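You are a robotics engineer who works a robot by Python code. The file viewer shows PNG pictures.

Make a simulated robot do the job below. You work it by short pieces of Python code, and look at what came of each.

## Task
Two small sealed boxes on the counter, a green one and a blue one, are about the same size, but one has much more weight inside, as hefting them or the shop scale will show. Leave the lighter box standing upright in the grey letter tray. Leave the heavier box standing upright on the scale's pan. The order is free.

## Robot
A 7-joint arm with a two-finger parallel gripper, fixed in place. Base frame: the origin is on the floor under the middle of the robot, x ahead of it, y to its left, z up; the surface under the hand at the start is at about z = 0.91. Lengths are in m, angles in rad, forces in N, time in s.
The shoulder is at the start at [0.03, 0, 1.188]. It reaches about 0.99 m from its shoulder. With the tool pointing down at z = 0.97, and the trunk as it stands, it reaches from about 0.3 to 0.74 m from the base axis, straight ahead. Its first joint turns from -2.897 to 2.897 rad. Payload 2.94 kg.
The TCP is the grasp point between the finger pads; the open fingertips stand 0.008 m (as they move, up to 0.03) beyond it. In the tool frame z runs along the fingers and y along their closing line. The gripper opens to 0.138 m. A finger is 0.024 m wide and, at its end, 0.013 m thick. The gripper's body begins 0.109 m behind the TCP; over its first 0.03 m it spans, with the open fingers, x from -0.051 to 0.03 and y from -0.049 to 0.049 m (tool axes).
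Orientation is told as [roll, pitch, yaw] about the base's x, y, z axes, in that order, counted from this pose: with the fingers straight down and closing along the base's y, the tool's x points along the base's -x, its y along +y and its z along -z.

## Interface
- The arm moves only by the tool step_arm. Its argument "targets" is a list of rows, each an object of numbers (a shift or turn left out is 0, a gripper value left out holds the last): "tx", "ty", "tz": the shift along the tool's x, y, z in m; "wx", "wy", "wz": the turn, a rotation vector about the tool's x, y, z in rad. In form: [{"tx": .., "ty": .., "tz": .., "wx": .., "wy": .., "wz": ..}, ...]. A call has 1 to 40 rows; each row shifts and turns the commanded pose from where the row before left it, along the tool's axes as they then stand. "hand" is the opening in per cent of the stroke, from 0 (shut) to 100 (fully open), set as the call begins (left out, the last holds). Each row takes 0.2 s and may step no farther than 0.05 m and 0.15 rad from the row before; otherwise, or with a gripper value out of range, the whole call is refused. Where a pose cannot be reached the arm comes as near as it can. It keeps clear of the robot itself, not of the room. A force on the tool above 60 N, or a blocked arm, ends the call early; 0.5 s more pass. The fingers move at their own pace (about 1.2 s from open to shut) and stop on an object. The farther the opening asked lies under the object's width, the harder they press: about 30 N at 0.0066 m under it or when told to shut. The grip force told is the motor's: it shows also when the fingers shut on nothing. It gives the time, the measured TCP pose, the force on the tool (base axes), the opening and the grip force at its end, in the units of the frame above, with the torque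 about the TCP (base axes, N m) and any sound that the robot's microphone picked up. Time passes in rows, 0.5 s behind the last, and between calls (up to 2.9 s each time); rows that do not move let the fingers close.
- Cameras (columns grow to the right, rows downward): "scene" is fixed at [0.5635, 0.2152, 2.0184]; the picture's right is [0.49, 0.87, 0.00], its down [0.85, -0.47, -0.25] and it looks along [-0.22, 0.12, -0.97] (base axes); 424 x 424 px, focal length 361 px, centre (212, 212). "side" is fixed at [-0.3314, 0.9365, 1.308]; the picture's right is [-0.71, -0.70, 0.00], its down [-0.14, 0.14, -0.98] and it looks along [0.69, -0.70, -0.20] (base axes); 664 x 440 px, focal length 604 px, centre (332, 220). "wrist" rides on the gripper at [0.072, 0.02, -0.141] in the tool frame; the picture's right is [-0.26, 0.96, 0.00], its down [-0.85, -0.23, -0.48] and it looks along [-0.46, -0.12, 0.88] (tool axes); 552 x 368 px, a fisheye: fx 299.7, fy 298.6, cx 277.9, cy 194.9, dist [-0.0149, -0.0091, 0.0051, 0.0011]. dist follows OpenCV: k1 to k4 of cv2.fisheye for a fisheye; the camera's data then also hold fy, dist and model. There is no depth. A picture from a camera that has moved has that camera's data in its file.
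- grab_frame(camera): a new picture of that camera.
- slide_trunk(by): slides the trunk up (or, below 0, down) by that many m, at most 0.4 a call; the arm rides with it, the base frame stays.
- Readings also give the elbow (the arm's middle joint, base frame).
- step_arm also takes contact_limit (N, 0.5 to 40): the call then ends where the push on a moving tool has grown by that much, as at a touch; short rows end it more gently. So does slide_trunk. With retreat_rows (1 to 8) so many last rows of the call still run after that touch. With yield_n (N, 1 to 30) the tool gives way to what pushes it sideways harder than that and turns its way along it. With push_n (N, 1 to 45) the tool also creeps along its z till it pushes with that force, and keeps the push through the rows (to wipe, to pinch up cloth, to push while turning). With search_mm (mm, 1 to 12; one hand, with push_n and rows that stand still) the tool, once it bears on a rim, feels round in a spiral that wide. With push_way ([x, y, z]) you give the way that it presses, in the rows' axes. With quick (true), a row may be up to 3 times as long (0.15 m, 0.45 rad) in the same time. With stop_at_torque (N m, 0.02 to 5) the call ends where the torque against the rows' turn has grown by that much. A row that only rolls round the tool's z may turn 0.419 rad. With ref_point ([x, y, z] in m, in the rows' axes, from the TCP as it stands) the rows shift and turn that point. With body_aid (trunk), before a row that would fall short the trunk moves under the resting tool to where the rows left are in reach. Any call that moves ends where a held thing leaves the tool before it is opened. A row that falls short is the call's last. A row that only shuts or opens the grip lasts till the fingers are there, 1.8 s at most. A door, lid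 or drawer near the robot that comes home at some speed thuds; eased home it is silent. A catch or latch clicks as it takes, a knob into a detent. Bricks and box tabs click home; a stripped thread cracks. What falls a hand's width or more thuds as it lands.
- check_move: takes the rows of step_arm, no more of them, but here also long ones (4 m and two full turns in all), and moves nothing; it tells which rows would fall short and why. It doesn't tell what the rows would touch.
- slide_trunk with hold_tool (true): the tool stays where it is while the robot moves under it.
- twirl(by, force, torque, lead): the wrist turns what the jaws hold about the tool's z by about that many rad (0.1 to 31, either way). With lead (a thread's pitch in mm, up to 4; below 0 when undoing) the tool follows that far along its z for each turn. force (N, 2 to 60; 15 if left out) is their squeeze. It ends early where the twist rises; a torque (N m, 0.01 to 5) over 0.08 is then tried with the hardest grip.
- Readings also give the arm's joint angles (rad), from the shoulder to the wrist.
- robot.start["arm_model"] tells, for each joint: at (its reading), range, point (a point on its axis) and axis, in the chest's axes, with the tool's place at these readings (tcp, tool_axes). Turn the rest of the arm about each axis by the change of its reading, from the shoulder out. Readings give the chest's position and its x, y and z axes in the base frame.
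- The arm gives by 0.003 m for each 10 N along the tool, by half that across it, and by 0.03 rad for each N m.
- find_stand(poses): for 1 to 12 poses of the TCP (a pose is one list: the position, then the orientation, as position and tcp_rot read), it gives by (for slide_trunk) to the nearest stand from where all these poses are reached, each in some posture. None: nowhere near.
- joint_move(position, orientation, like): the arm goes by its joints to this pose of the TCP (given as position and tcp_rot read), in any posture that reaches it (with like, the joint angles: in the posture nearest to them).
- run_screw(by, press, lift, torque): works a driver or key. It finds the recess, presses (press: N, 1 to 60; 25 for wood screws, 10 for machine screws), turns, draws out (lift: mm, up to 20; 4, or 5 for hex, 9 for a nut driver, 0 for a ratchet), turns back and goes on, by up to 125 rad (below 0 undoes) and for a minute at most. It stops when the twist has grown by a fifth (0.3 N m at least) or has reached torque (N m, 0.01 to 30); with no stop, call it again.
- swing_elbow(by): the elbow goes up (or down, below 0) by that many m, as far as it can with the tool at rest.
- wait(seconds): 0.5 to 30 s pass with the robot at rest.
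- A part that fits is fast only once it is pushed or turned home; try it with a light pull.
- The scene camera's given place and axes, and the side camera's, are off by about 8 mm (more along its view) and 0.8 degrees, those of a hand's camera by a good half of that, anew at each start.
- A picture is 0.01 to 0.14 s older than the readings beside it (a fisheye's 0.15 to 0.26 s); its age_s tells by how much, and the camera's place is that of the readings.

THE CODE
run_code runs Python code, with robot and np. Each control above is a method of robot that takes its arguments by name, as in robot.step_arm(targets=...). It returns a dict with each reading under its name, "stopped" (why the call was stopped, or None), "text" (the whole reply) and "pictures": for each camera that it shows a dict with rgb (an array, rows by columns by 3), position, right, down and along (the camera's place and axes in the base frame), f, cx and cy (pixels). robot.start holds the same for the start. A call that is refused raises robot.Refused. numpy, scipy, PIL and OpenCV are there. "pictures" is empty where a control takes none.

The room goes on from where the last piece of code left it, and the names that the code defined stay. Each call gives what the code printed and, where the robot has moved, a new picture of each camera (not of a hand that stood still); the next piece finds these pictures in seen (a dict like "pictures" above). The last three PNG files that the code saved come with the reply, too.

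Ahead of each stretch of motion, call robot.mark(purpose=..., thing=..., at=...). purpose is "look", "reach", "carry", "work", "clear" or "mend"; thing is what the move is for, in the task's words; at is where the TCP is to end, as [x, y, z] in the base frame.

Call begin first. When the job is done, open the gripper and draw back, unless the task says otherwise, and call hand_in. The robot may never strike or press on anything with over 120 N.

Request:
begin()

```text
The code runs in /workdir/runs/start0.
t: 0.0
position: [-0.0387, 0.5089, 1.2165]
tcp_rot: [0.0, -0.001, 0.0]
contact_force: [0.7, 0.1, 0.1]
moment: [-0.01, -0.01, -0.01]
width: 0.1381
grasp_force: 0.1
joint angles: [-1.723, 0.374, -0.026, 1.361, 0.01, 1.407, 1.696]
elbow: [0.0073, 0.1624, 1.5102]
trunk travel left (down, up): [-0.408, 0.046]
chest position: [-0.0012, 0.0002, 1.1864]
chest axes: [[1.0, 0.0, 0.0], [0.0, 1.0, 0.0], [0.0, 0.0, 1.0]]
at 0 s; pictures: scene, wrist, side
```

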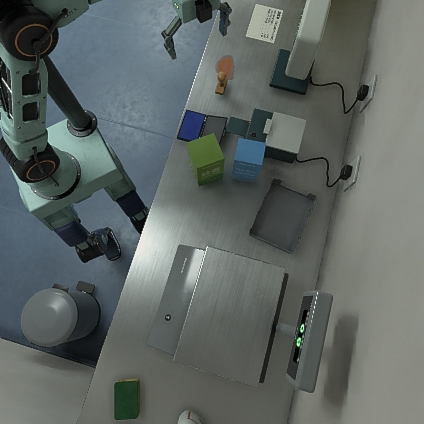

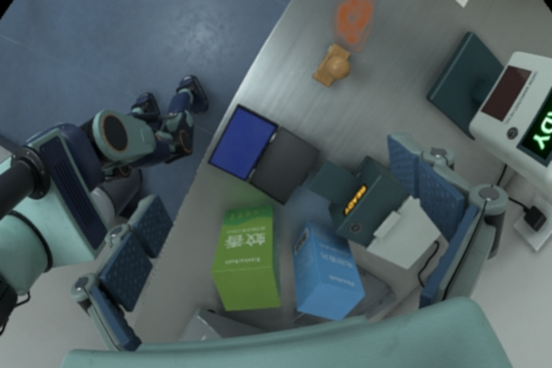

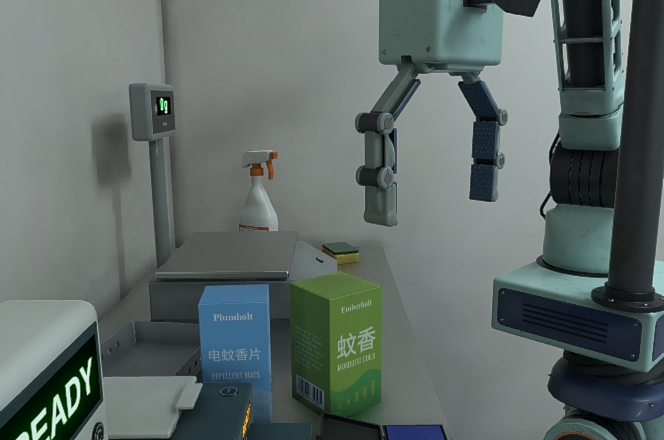

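```python
from PIL import Image
import cv2
P=robot.start['pictures']
for k,v in P.items():
    print(k,{a:b for a,b in v.items() if a!='rgb'})
print({k:v for k,v in robot.start.items() if k!='pictures'})
def crop(p,box,s,name):
    im=Image.fromarray(np.asarray(p['rgb']).astype(np.uint8)).crop(box)
    im=im.resize((im.width*s,im.height*s),Image.BICUBIC); im.save(name)
crop(P['scene'],(0,0,424,424),3,'a.png')
crop(P['scene'],(170,100,330,260),7,'b.png')
crop(P['side'],(80,210,420,440),4,'c.png')
```

```text
scene {'position': array([0.5635, 0.2152, 2.0184]), 'right': array([0.4853, 0.8743, 0.    ]), 'down': array([ 0.847 , -0.4702, -0.2481]), 'along': array([-0.2169,  0.1204, -0.9687]), 'f': 361.1, 'cx': 212.0, 'cy': 212.0, 'age_s': 0.025}
wrist {'position': array([-0.1103,  0.5292,  1.3558]), 'right': array([ 0.2611,  0.9653, -0.0023]), 'down': array([ 0.8489, -0.2283,  0.4767]), 'along': array([ 0.4596, -0.1265, -0.8791]), 'f': 299.7, 'cx': 277.9, 'cy': 194.9, 'fy': 298.6, 'dist': array([-0.0149, -0.0091,  0.0051,  0.0011]), 'model': 'fisheye', 'age_s': 0.239}
side {'position': array([-0.3314,  0.9365,  1.308 ]), 'right': array([-0.7121, -0.702 ,  0.    ]), 'down': array([-0.1399,  0.1419, -0.9799]), 'along': array([ 0.688 , -0.6978, -0.1993]), 'f': 604.4, 'cx': 332.0, 'cy': 220.0, 'age_s': 0.026}
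{'stopped': None, 'text': 't: 0.0\nposition: [-0.0387, 0.5089, 1.2165]\ntcp_rot: [0.0, -0.001, 0.0]\ncontact_force: [0.7, 0.1, 0.1]\nmoment: [-0.01, -0.01, -0.01]\nwidth: 0.1381\ngrasp_force: 0.1\njoint angles: [-1.723, 0.374, -0.026, 1.361, 0.01, 1.407, 1.696]\nelbow: [0.0073, 0.1624, 1.5102]\ntrunk travel left (down, up): [-0.408, 0.046]\nchest position: [-0.0012, 0.0002, 1.1864]\nchest axes: [[1.0, 0.0, 0.0], [0.0, 1.0, 0.0], [0.0, 0.0, 1.0]]', 't': 0.0, 'position': [-0.0387, 0.5089, 1.2165], 'tcp_rot': [0.0, -0.001, 0.0], 'contact_force': [0.7, 0.1, 0.1], 'moment': [-0.01, -0.01, -0.01], 'width': 0.1381, 'grasp_force': 0.1, 'joint angles': [-1.723, 0.374, -0.026, 1.361, 0.01, 1.407, 1.696], 'elbow': [0.0073, 0.1624, 1.5102], 'trunk travel left (down, up)': [-0.408, 0.046], 'chest position': [-0.0012, 0.0002, 1.1864], 'chest axes': [[1.0, 0.0, 0.0], [0.0, 1.0, 0.0], [0.0, 0.0, 1.0]], 'arm_model': {'at': [-1.72212, 0.37298, -0.0267, 1.36136, 0.00977, 1.40691, 1.69594], 'range': [[-2.86234, 2.86234], [-1.46608, 2.05949], [-2.56563, 2.56563], [0.03491, 2.56563], [-2.86234, 2.86234], [-2.00713, 2.00713], [-3.00197, 3.00197]], 'point': [[0.03, 0.0, -0.14], [0.03, 0.0, 0.0], [0.0241, 0.0389, 0.1006], [0.0063, 0.1613, 0.3228], [-0.0085, 0.2765, 0.3383], [-0.0377, 0.5095, 0.2995], [-0.0377, 0.5095, 0.2295]], 'axis': [[0.0, 0.0, -1.0], [-0.9886, -0.1507, 0.0], [-0.0549, 0.3603, 0.9312], [-0.992, -0.1262, -0.0097], [-0.1229, 0.979, -0.1628], [-0.9922, -0.1246, 0.0], [0.0, 0.0003, -1.0]], 'slides': [False, False, False, False, False, False, False], 'tcp': [-0.0377, 0.5095, 0.0275], 'tool_axes': [[-1.0, 0.0003, 0.0], [0.0003, 1.0, 0.0003], [0.0, 0.0003, -1.0]]}}
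at 0 s; pictures: a.png, b.png, c.png
```

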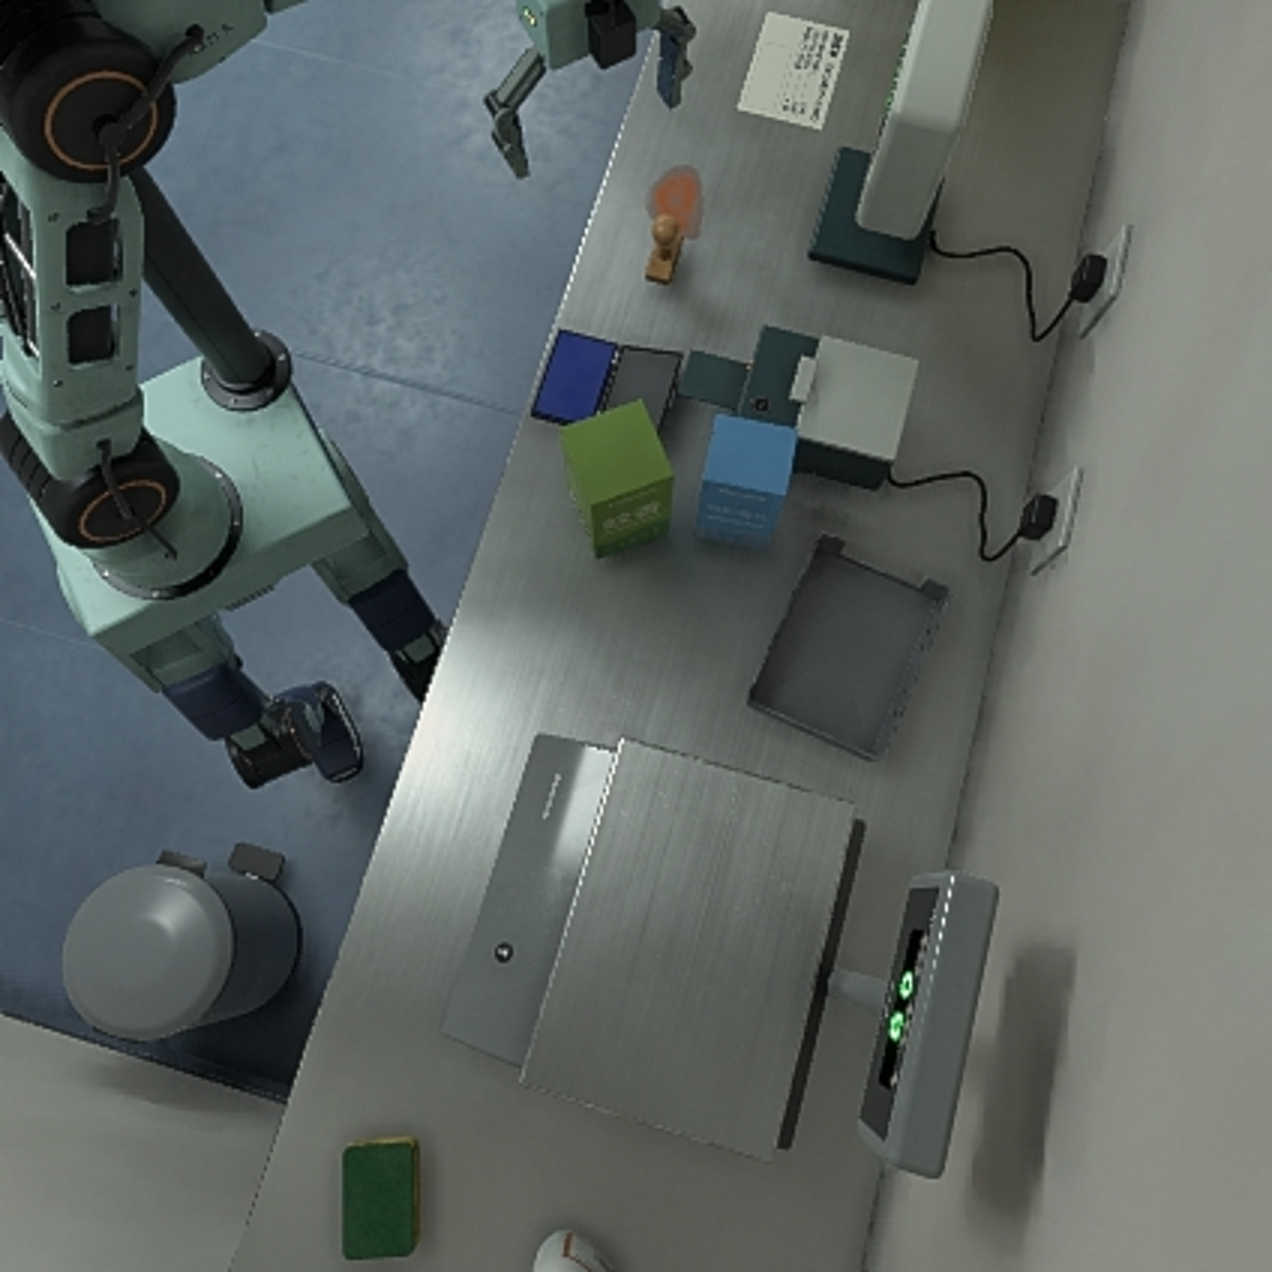

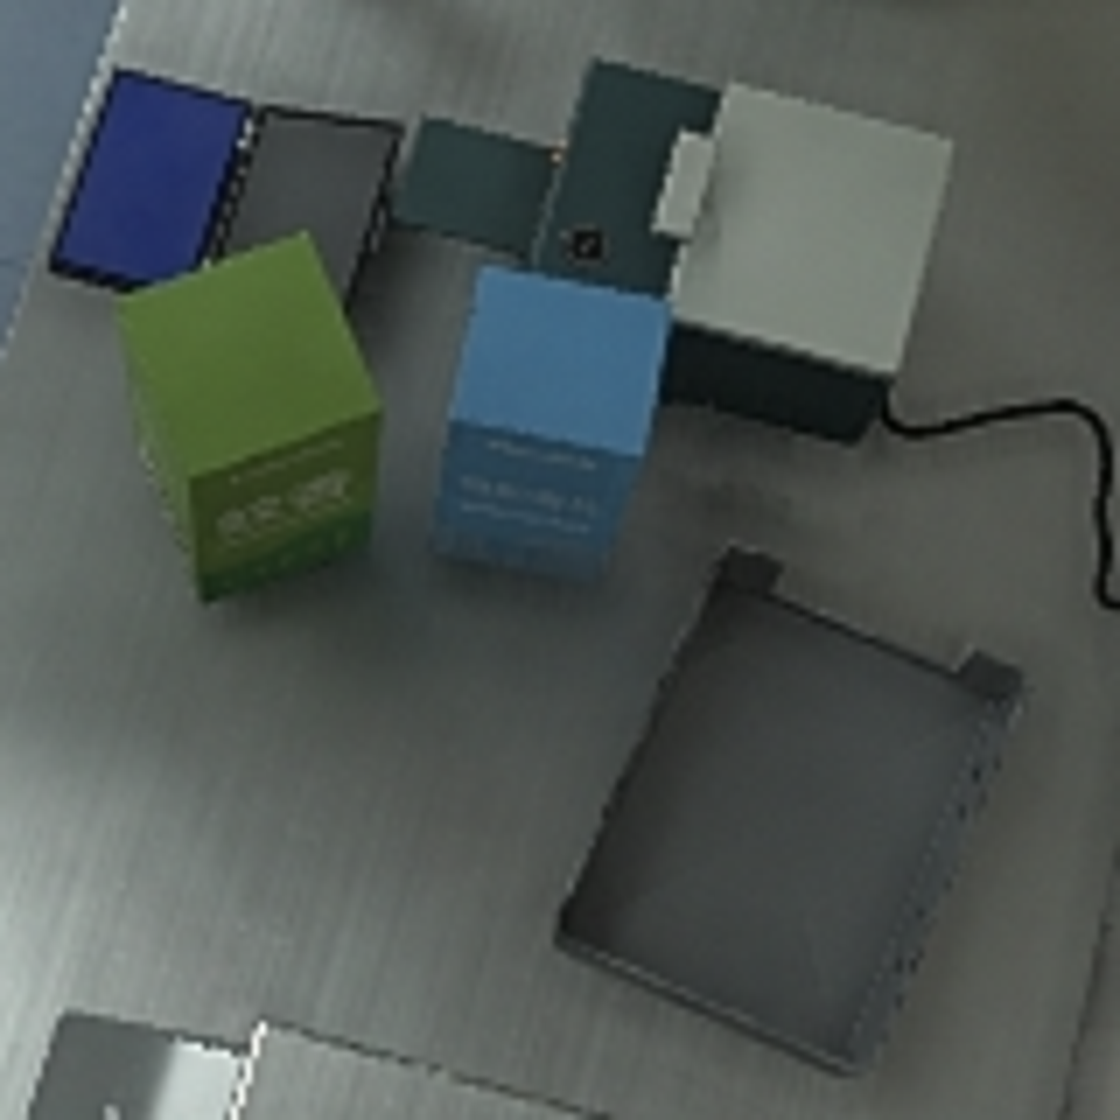

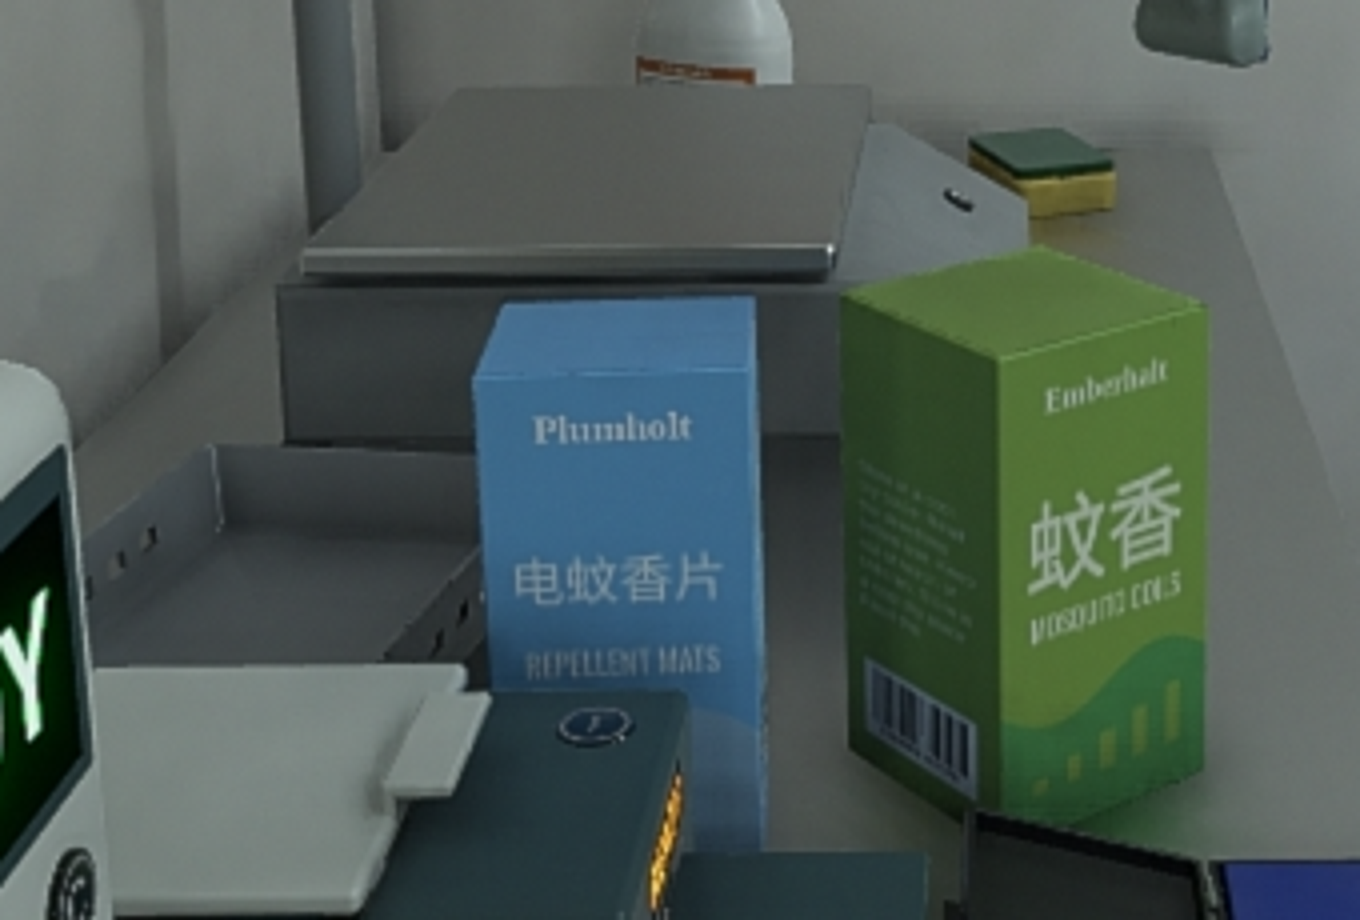

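```python
crop(P['wrist'],(180,170,400,340),6,'a.png')
def ray(p,u,v):
    if p.get('model')=='fisheye':
        K=np.array([[p['f'],0,p['cx']],[0,p['fy'],p['cy']],[0,0,1.]])
        x,y=cv2.fisheye.undistortPoints(np.array([[[u,v]]],float),K,np.array(p['dist'],float)).ravel()
    else:
        x,y=(u-p['cx'])/p['f'],(v-p['cy'])/p['f']
    d=np.array(p['along'])+x*np.array(p['right'])+y*np.array(p['down'])
    return np.array(p['position']),d/np.linalg.norm(d)
def proj(p,X):
    d=np.array(X)-p['position']; x,y,z=d@p['right'],d@p['down'],d@p['along']
    if p.get('model')=='fisheye':
        r=np.hypot(x,y); th=np.arctan2(r,z); k=p['dist']
        td=th*(1+k[0]*th**2+k[1]*th**4+k[2]*th**6+k[3]*th**8)
        return np.array([p['cx']+p['f']*td*x/r,p['cy']+p['fy']*td*y/r])
    return np.array([p['cx']+p['f']*x/z,p['cy']+p['f']*y/z])
def onz(p,u,v,z):
    o,d=ray(p,u,v); return o+d*(z-o[2])/d[2]
def tri(rs):
    A=np.zeros((3,3));b=np.zeros(3)
    for o,d in rs:
        M=np.eye(3)-np.outer(d,d);A+=M;b+=M@o
    X=np.linalg.solve(A,b)
    return X,[round(float(np.linalg.norm(np.cross(X-o,d))),4) for o,d in rs]
np.set_printoptions(precision=4,suppress=True)
sb=lambda x,y:(170+x/7,100+y/7)
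sa=lambda x,y:(x/3,y/3)
sd=lambda x,y:(80+x/4,210+y/4)
pts={'g_ul':(sb(117,296),sd(1208,305)),'g_ur':(sb(305,231),sd(1000,359)),'g_lr':(sb(383,408),sd(841,293)),'g_ll':(sb(190,478),sd(1040,246)),
'b_ul':(sb(481,267),sd(757,369)),'b_ur':(sb(671,300),sd(473,377)),'b_lr':(sb(643,455),sd(502,302)),'b_ll':(sb(449,420),sd(754,296)),
'pan_ul':(sa(622,738),sd(836,246)),'pan_ur':(sa(856,803),sd(301,248)),'pan_lr':(sa(773,1162),sd(458,88)),'pan_ll':(sa(521,1083),sd(870,86)),
'tray_lr':(sb(860,1075),sd(213,446)),'g_lr_bot':(sb(370,545),sd(850,748))}
for k,(a,b) in pts.items():
    print(k,*tri([ray(P['scene'],*a),ray(P['side'],*b)]))
```

```text
g_ul [0.1384 0.3693 1.0732] [0.0003, 0.0003]
g_ur [0.1501 0.4506 1.0724] [0.0007, 0.0007]
g_lr [0.233  0.4402 1.0721] [0.0006, 0.0006]
g_ll [0.2223 0.3581 1.073 ] [0.0008, 0.0008]
b_ul [0.1978 0.5053 1.0711] [0.0002, 0.0002]
b_ur [0.2491 0.5671 1.0713] [0.0018, 0.0018]
b_lr [0.3016 0.5221 1.0722] [0.0017, 0.0017]
b_ll [0.2506 0.4613 1.0719] [0.0011, 0.0011]
pan_ul [0.4185 0.2806 1.0162] [0.0001, 0.0001]
pan_ur [0.5766 0.4412 1.0161] [0.0018, 0.0018]
pan_lr [0.8002 0.2193 1.0153] [0.002, 0.002]
pan_ll [0.6396 0.0598 1.0164] [0.0004, 0.0004]
tray_lr [0.5531 0.4981 0.949 ] [0.0021, 0.0021]
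g_lr_bot [0.2332 0.4392 0.912 ] [0.0003, 0.0003]
at 0 s; pictures: a.png
```

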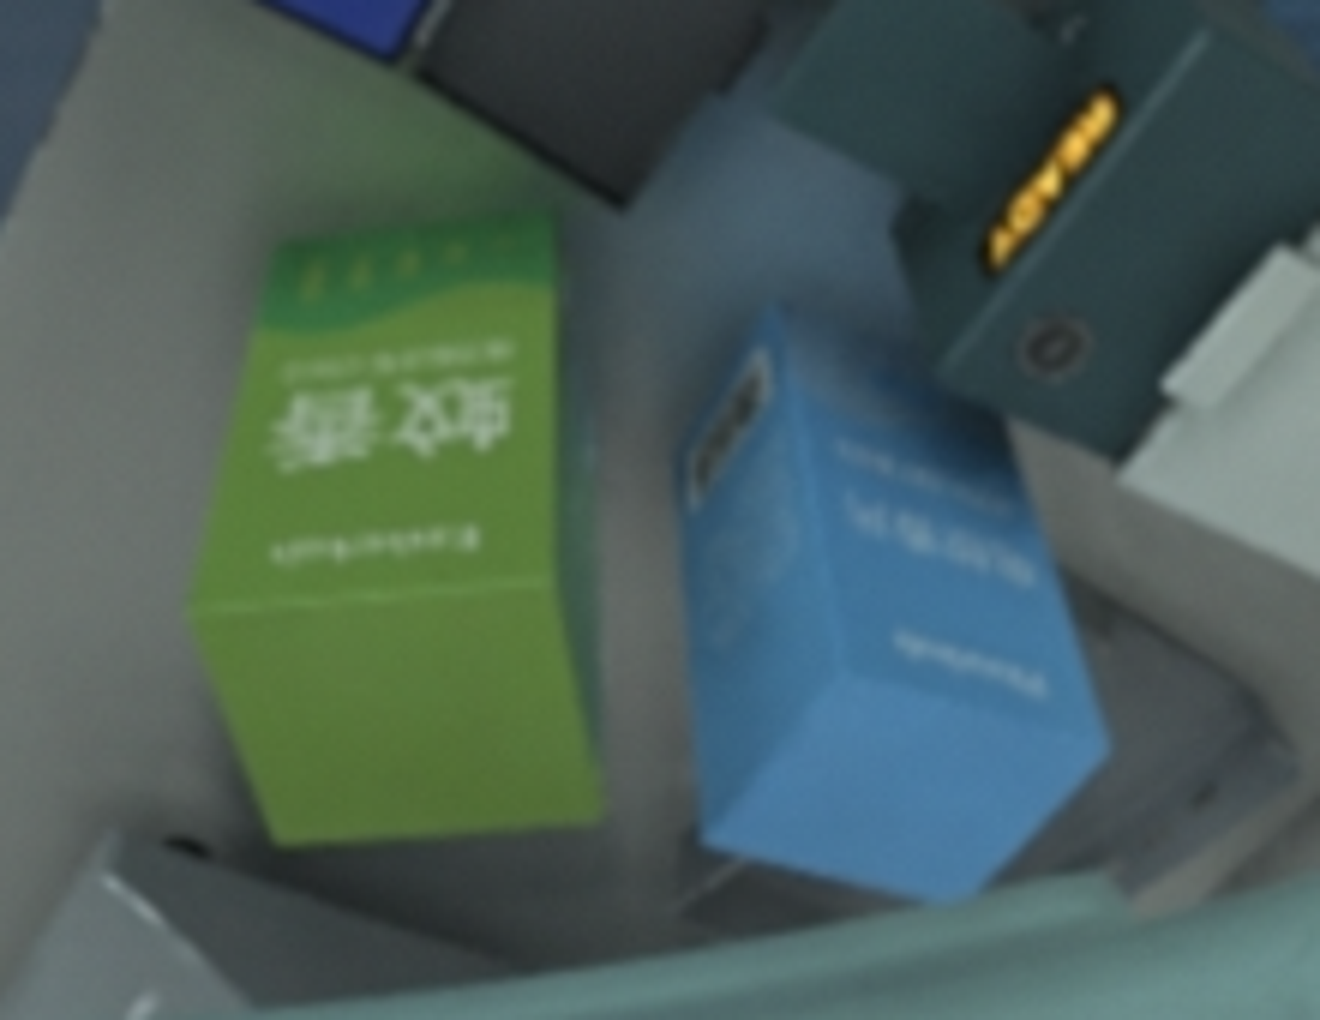

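```python
sw=lambda x,y:(180+x/6,170+y/6)
w={'g_ul':sw(188,610),'g_ur':sw(556,577),'g_lr':sw(603,822),'g_ll':sw(277,848),'b_ul':sw(848,670),'b_ur':sw(1110,748),'b_ll':sw(703,842)}
for k,u in w.items():
    a,b=pts[k]
    print(k,onz(P['wrist'],*u,1.071),*tri([ray(P['scene'],*a),ray(P['side'],*b),ray(P['wrist'],*u)]))
for k,u in {'g_ul_bot':sw(277,243),'g_ur_bot':sw(555,208),'b_ul_bot':sw(775,305),'b_ll_bot':sw(675,445)}.items(): print(k,onz(P['wrist'],*u,0.91))
print('tray')
for u in [(733,541),(1028,670),(860,1075),(553,940)]: print(onz(P['scene'],*sb(*u),0.949))
print('printer', tri([ray(P['scene'],*sb(586,245)),ray(P['side'],*sd(595,726)),ray(P['wrist'],*sw(1055,348))]))
print('printer top corner', onz(P['wrist'],*sw(940,378),0.99), onz(P['scene'],*sb(895,375),0.99))
print('display', tri([ray(P['scene'],*sa(902,1003)),ray(P['side'],163,105)]))
for u in [(915,873),(1000,880),(940,1178),(860,1130)]: print(onz(P['scene'],*sa(*u),1.33))
print('tcp proj',proj(P['scene'],robot.start['position']),proj(P['side'],robot.start['position']),proj(P['wrist'],robot.start['position']))
p0=np.array(robot.start['position'])
for s in (-1,1):
    X=p0+[0,s*0.0755,-0.008]
    print(proj(P['scene'],X)*3,proj(P['side'],X),proj(P['wrist'],X))
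crop(P['side'],(330,0,530,240),5,'a.png')
crop(P['wrist'],(0,0,552,368),2,'b.png')
```

```text
g_ul [0.1274 0.3732 1.071 ] [0.135  0.3705 1.0697] [0.0016, 0.0047, 0.005]
g_ur [0.1367 0.4548 1.071 ] [0.1461 0.4524 1.0685] [0.002, 0.0053, 0.0056]
g_lr [0.2185 0.4435 1.071 ] [0.2298 0.4413 1.0681] [0.0014, 0.0051, 0.0053]
g_ll [0.2102 0.3618 1.071 ] [0.2194 0.3588 1.0693] [0.0011, 0.0048, 0.0049]
b_ul [0.182  0.5098 1.071 ] [0.1939 0.5078 1.0671] [0.0025, 0.0053, 0.0056]
b_ur [0.2297 0.5666 1.071 ] [0.2453 0.5684 1.0665] [0.0015, 0.0066, 0.0066]
b_ll [0.2328 0.465  1.071 ] [0.247  0.4628 1.0672] [0.0017, 0.0061, 0.0061]
g_ul_bot [0.1294 0.3688 0.91  ]
g_ur_bot [0.1389 0.451  0.91  ]
b_ul_bot [0.1884 0.5052 0.91  ]
b_ll_bot [0.232 0.464 0.91 ]
tray
[0.3212 0.5745 0.949 ]
[0.436  0.6569 0.949 ]
[0.552  0.4962 0.949 ]
[0.4386 0.4119 0.949 ]
printer (array([0.1773, 0.5779, 0.9865]), [0.0014, 0.0054, 0.0059])
printer top corner [0.1681 0.5457 0.99  ] [0.2993 0.663  0.99  ]
display (array([0.6955, 0.3391, 1.2928]), [0.0031, 0.0031])
[0.6263 0.3785 1.33  ]
[0.6555 0.4223 1.33  ]
[0.7796 0.2974 1.33  ]
[0.7351 0.2704 1.33  ]
tcp proj [198.416   39.9452] [439.0474 206.0399] [276.7986 193.031 ]
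[519.2337 162.2341] [484.8709 204.3284] [159.0095 214.9554]
[670.4806  91.0587] [382.1517 228.5285] [407.2548 155.624 ]
at 0 s; pictures: a.png, b.png
```

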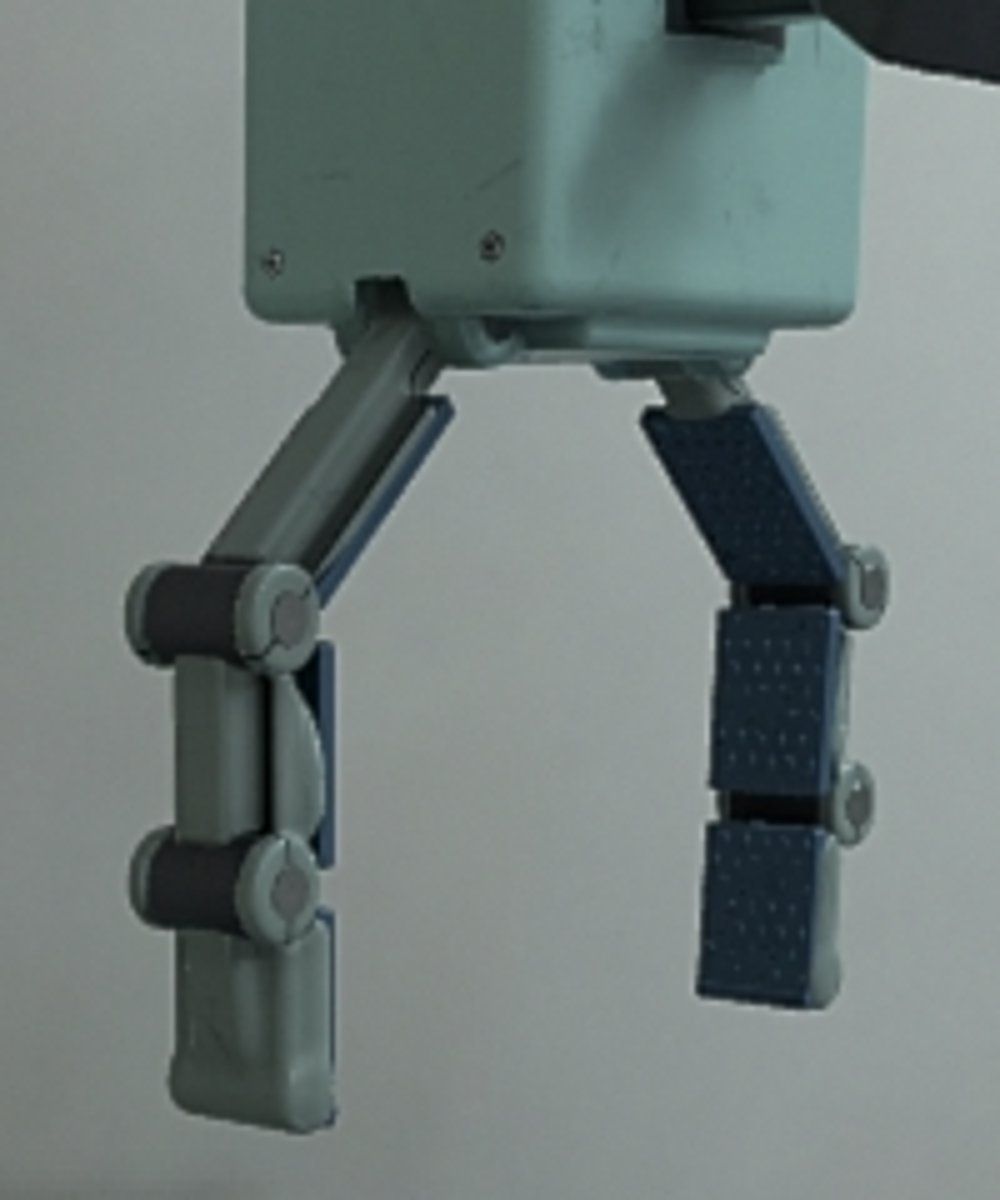

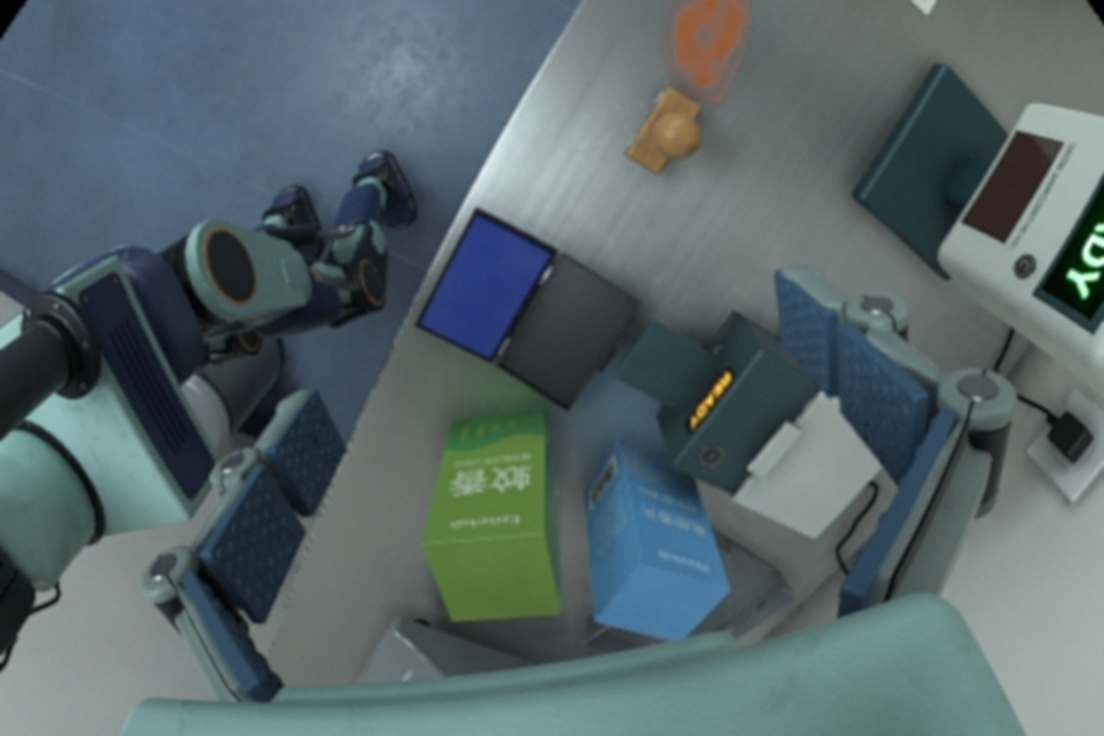

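```python
from scipy.spatial.transform import Rotation as Rot
from scipy.optimize import least_squares
R0=np.diag([-1.,1,-1])
def Rof(rpy): return Rot.from_euler('xyz',rpy).as_matrix()@R0
def adj(p,e):
    q=dict(p); A=np.array([p['right'],p['down'],p['along']]).T
    B=A@Rot.from_rotvec(e[3:]).as_matrix()
    q['position']=np.array(p['position'])+A@e[:3]; q['right'],q['down'],q['along']=B.T
    return q
def corners(b,pre,zc):
    x,y,a,l,wd,zt=b; u=np.array([np.cos(a),np.sin(a),0]); v=np.array([-np.sin(a),np.cos(a),0]); o={}
    for n,(i,j) in dict(ul=(-1,-1),ur=(-1,1),lr=(1,1),ll=(1,-1)).items():
        c=np.array([x,y,0])+u*i*l/2+v*j*wd/2
        o[pre+n]=c+[0,0,zt]; o[pre+n+'_bot']=c+[0,0,zc]
    return o
obs=[]
for k,(a,b) in pts.items(): obs+= [('scene',P['scene'],k,a,.6),('side',P['side'],k,b,.7)]
for k,u in w.items(): obs.append(('wrist',P['wrist'],k,u,.8))
for k,u in {'g_ul_bot':sw(277,243),'g_ur_bot':sw(555,208),'b_ul_bot':sw(775,305)}.items(): obs.append(('wrist',P['wrist'],k,u,1.))
obs+=[('scene',P['scene'],'g_ll_bot',sb(203,606),.7),('scene',P['scene'],'b_ll_bot',sb(434,555),1),('scene',P['scene'],'b_lr_bot',sb(605,585),1),('side',P['side'],'g_ul_bot',sd(1204,770),1)]
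obs+=[('side',P['side'],'f+',(381,223.6),1.5),('side',P['side'],'f-',(484,200),1.5),('scene',P['scene'],'f-',sa(522,174),1),('scene',P['scene'],'f+',sa(673,102),1),
      ('wrist',P['wrist'],'f+',(409,157),4),('wrist',P['wrist'],'f-',(158,213),4)][:4]
free=['pan_ul','pan_ur','pan_lr','pan_ll','tray_lr']
def unpack(x):
    E={'scene':x[0:6],'side':x[6:12],'wrist':x[12:18]}
    X={**corners(x[18:24],'g_',x[30]),**corners(x[24:30],'b_',x[30])}
    for i,k in enumerate(free): X[k]=x[31+3*i:34+3*i]
    X['f+']=p0+[0,.0755,-.008];X['f-']=p0+[0,-.0755,-.008]
    return E,X
def res(x):
    E,X=unpack(x); r=[]
    for c,p,k,u,s in obs: r+=list((proj(adj(p,E[c]),X[k])-u)/s)
    for c,s in (('scene',1),('side',1),('wrist',.55)): r+=list(E[c]/(s*np.array([.005,.005,.008,.008,.008,.008])))
    r.append((x[30]-.91)/.004)
    return np.array(r)
x0=np.r_[np.zeros(18),[.18,.408,-.135,.084,.082,1.07],[.24,.517,-.7,.069,.08,1.07],.91,np.concatenate([tri([ray(P['scene'],*pts[k][0]),ray(P['side'],*pts[k][1])])[0] for k in free])]
S=least_squares(res,x0,x_scale=.01); xs=S.x; E,X=unpack(xs)
print(S.cost,E,xs[18:24],xs[24:30],xs[30],[X[k] for k in free],sep='\n')
sc=adj(P['scene'],E['scene'])
T=np.array([onz(sc,*sb(*u),X['tray_lr'][2]) for u in [(733,541),(1028,670),(860,1075),(553,940)]]); print(T,T.mean(0))
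print('pan',np.mean([X[k] for k in free[:4]],0))
print(robot.find_stand(poses=[[.24,.517,1.04,0,0,.87],[.24,.517,1.2,0,0,.87],[.428,.539,1.04,0,0,.63],[.428,.539,1.15,0,0,.63],[.585,.237,1.14,0,0,.785],[.585,.237,1.26,0,0,.785],[.177,.408,1.04,0,0,1.436],[.177,.408,1.04,0,0,-.135]])['text'])
```

```text
14.314414744219537
{'scene': array([-0.0005, -0.0009, -0.0017,  0.006 ,  0.0011, -0.0009]), 'side': array([ 0.0011,  0.0025,  0.0009, -0.003 ,  0.001 , -0.    ]), 'wrist': array([ 0.0009,  0.0019, -0.0042, -0.001 ,  0.0062,  0.0036])}
[ 0.1787  0.4092 -0.1292  0.0838  0.0827  1.0705]
[ 0.2418  0.5188 -0.6992  0.0692  0.0796  1.0696]
0.9119010561224156
[array([0.4117, 0.2841, 1.0126]), array([0.5702, 0.4446, 1.0127]), array([0.7952, 0.2218, 1.01  ]), array([0.6344, 0.0622, 1.011 ]), array([0.5461, 0.5017, 0.9465])]
[[0.3139 0.5808 0.9465]
 [0.4293 0.6638 0.9465]
 [0.5462 0.5018 0.9465]
 [0.4323 0.417  0.9465]] [0.4304 0.5408 0.9465]
pan [0.6029 0.2532 1.0116]
by: None
at 0 s; pictures: scene, wrist, side
```

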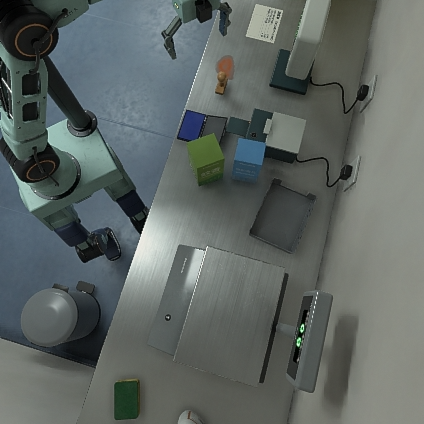

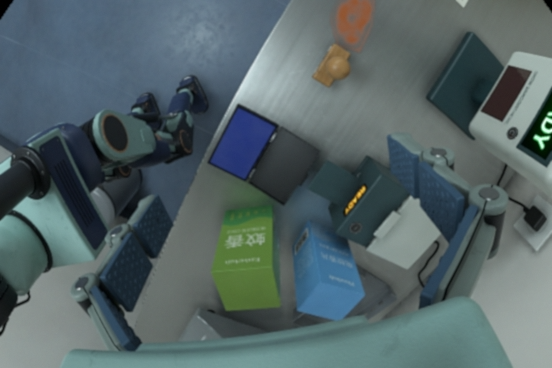

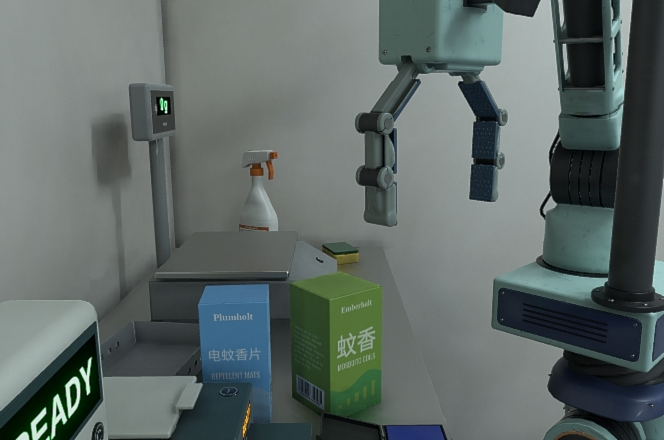

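```python
for ps in [[.24,.517,1.04,0,0,.87],[.24,.517,1.2,0,0,.87],[.428,.539,1.04,0,0,.63],[.428,.539,1.11,0,0,.63],[.428,.539,1.15,0,0,.63],[.585,.237,1.14,0,0,.785],[.585,.237,1.18,0,0,.785],[.585,.237,1.22,0,0,.785],[.585,.237,1.26,0,0,.785],[.56,.25,1.22,0,0,.785],[.177,.408,1.04,0,0,1.436],[.177,.408,1.04,0,0,-.135]]:
    print(ps,robot.find_stand(poses=[ps])['text'])
def rows_from(p,R,poses):
    rows=[]; p=np.array(p,float)
    for q,Q in poses:
        t=R.T@(q-p); wv=Rot.from_matrix(R.T@Q).as_rotvec()
        rows.append(dict(zip(['tx','ty','tz','wx','wy','wz'],map(float,np.r_[t,wv])))); p,R=q,Q
    return rows
def chk(wps,st=None):
    st=st or robot.start
    return robot.check_move(targets=rows_from(st['position'],Rof(st['tcp_rot']),[(np.array(a[:3]),Rof([0,0,a[3]])) for a in wps]))['text']
print(chk([[.242,.519,1.12,.87],[.242,.519,1.04,.87],[.242,.519,1.11,.87],[.428,.539,1.11,.63],[.428,.539,1.04,.63],[.428,.539,1.13,.63],[.179,.409,1.13,-.13],[.179,.409,1.04,-.13],[.179,.409,1.18,-.13],[.58,.25,1.18,-.13],[.58,.25,1.14,-.13],[.58,.25,1.22,-.13],[.4,.25,1.25,-.13]]))
```

```text
[0.24, 0.517, 1.04, 0, 0, 0.87] by: 0.0
[0.24, 0.517, 1.2, 0, 0, 0.87] by: 0.0
[0.428, 0.539, 1.04, 0, 0, 0.63] by: None
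[0.428, 0.539, 1.11, 0, 0, 0.63] by: None
[0.428, 0.539, 1.15, 0, 0, 0.63] by: None
[0.585, 0.237, 1.14, 0, 0, 0.785] by: 0.0
[0.585, 0.237, 1.18, 0, 0, 0.785] by: 0.0
[0.585, 0.237, 1.22, 0, 0, 0.785] by: 0.0
[0.585, 0.237, 1.26, 0, 0, 0.785] by: None
[0.56, 0.25, 1.22, 0, 0, 0.785] by: 0.0
[0.177, 0.408, 1.04, 0, 0, 1.436] by: 0.0
[0.177, 0.408, 1.04, 0, 0, -0.135] by: 0.0
every row is in reach
at 0 s; pictures: scene, wrist, side
```

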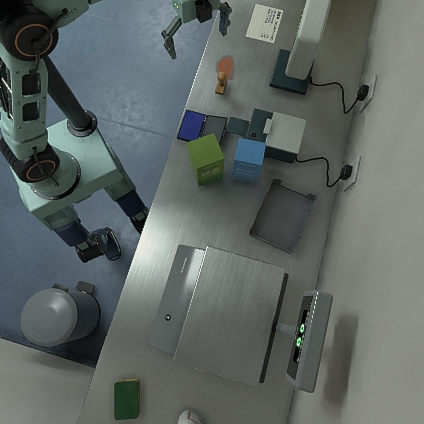

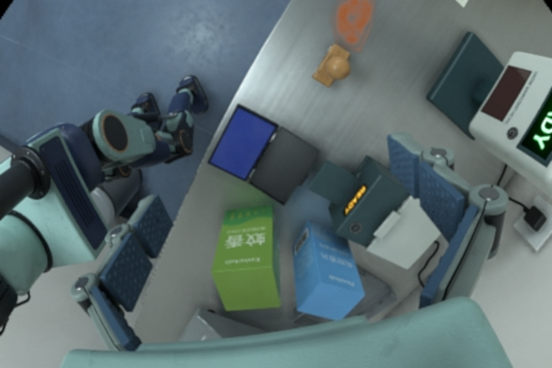

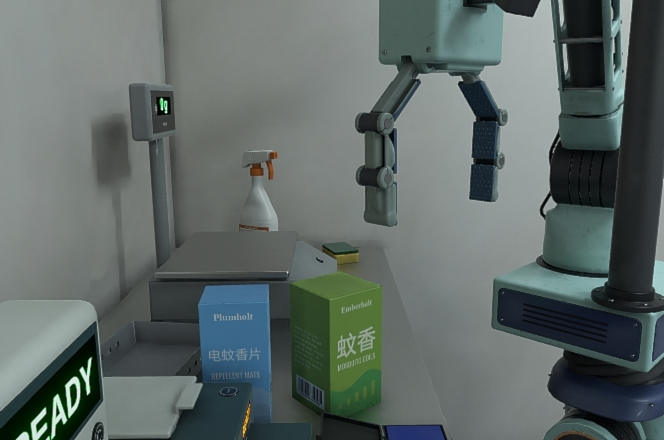

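```python
TILT=-0.15
cur=np.r_[robot.start['position'],0.,0.]  # x,y,z,pitch,yaw
last=robot.start
def curve(W,rad=.04):
    W=[np.array(a,float) for a in W]; out=[W[0]]
    for i in range(1,len(W)-1):
        a,b,c=W[i-1],W[i],W[i+1]
        la,lc=np.linalg.norm((a-b)[:3]),np.linalg.norm((c-b)[:3])
        s=b+(a-b)*min(rad/la,.5 if i>1 else .9); e=b+(c-b)*min(rad/lc,.5 if i<len(W)-2 else .9)
        for t in np.linspace(0,1,15): out.append((1-t)**2*s+2*t*(1-t)*b+t*t*e)
    out.append(W[-1]); return np.array(out)
def plan(wps,v=.04,wv=.12,rad=.04,start=None):
    C=curve([cur if start is None else start]+list(wps),rad); D=np.diff(C,axis=0)
    s=np.r_[0,np.cumsum(np.maximum(np.linalg.norm(D[:,:3],axis=1)/v,np.linalg.norm(D[:,3:],axis=1)/wv)+1e-9)]
    n=2
    while True:
        prof=np.minimum(1,np.minimum(np.arange(1,n+1),np.arange(n,0,-1))/2.6)
        if prof.sum()>=s[-1]: break
        n+=1
    ss=np.cumsum(prof)/prof.sum()*s[-1]
    return np.array([np.interp(ss,s,C[:,j]) for j in range(5)]).T
def torows(Q):
    return rows_from(cur[:3],Rof([0,cur[3],cur[4]]),[(q[:3],Rof([0,q[3],q[4]])) for q in Q])
def go(wps,v=.04,rad=.04,still=0,**kw):
    global cur,last
    Q=plan(wps,v=v,rad=rad); rows=torows(Q)+[{'tx':0.}]*still
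    last=robot.step_arm(targets=rows,**kw); print(last['text'])
    if last['stopped']: cur=np.r_[last['position'],last['tcp_rot'][1:]]
    else: cur=Q[-1].copy()
    return last
yb=xs[26]+np.pi/2
robot.mark(purpose='reach',thing='blue box',at=[.242,.519,1.04])
r=go([[.21,.518,1.15,TILT,yb],[.241,.519,1.115,TILT,yb]],hand=88,still=4)
F0=np.array(r['contact_force']);M0=np.array(r['moment'])
```

```text
t: 3.1
position: [0.2415, 0.5185, 1.1135]
tcp_rot: [0.004, -0.154, 0.874]
contact_force: [-0.2, 0.1, 0.1]
mean force: [0.47, 0.2, -0.06]
moment: [-0.01, -0.03, -0.06]
width: 0.1207
grasp_force: 0.1
joint angles: [-1.194, 0.454, 0.016, 1.541, -0.065, 1.002, 0.368]
elbow: [0.0984, 0.1758, 1.4966]
joints allow a turn about the tool's z of: [3.142, -4.014]
trunk travel left (down, up): [-0.408, 0.046]
chest position: [-0.0012, 0.0002, 1.1864]
chest axes: [[1.0, 0.0, 0.0], [0.0, 1.0, 0.0], [0.0, 0.0, 1.0]]
at 3 s; pictures: scene, wrist, side
```

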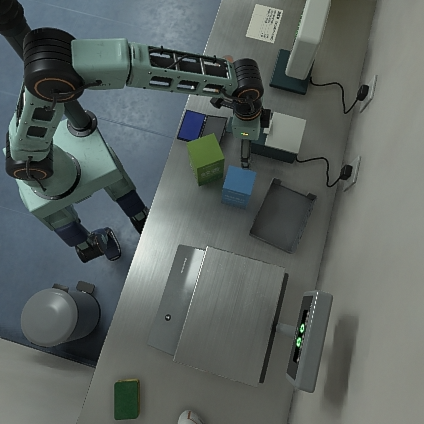

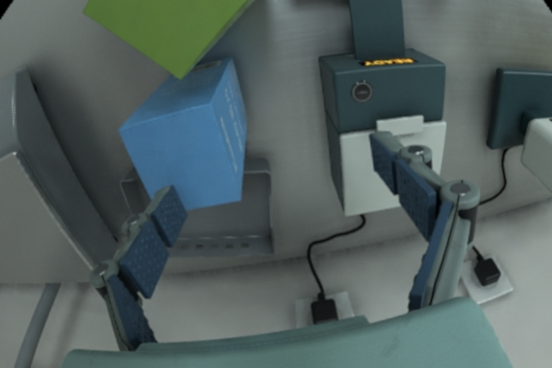

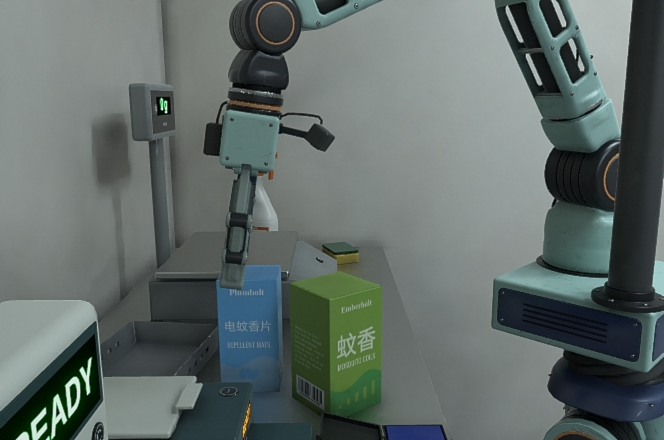

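```python
P1=dict(seen)
P2={c:robot.grab_frame(camera=c)['pictures'][c] for c in ('scene','side','wrist')}
for c in P2: 
    d=np.abs(cv2.GaussianBlur(np.asarray(P2[c]['rgb'],np.float32),(0,0),1.5)-cv2.GaussianBlur(np.asarray(P1[c]['rgb'],np.float32),(0,0),1.5)); print(c,d.max())
crop(P2['scene'],(170,100,330,260),7,'a.png')
crop(P2['side'],(80,210,420,440),4,'b.png')
crop(P2['wrist'],(70,0,310,270),4,'c.png')
```

```text
scene 6.0225677
side 7.2332954
wrist 8.083145
at 3 s; pictures: a.png, b.png, c.png
```

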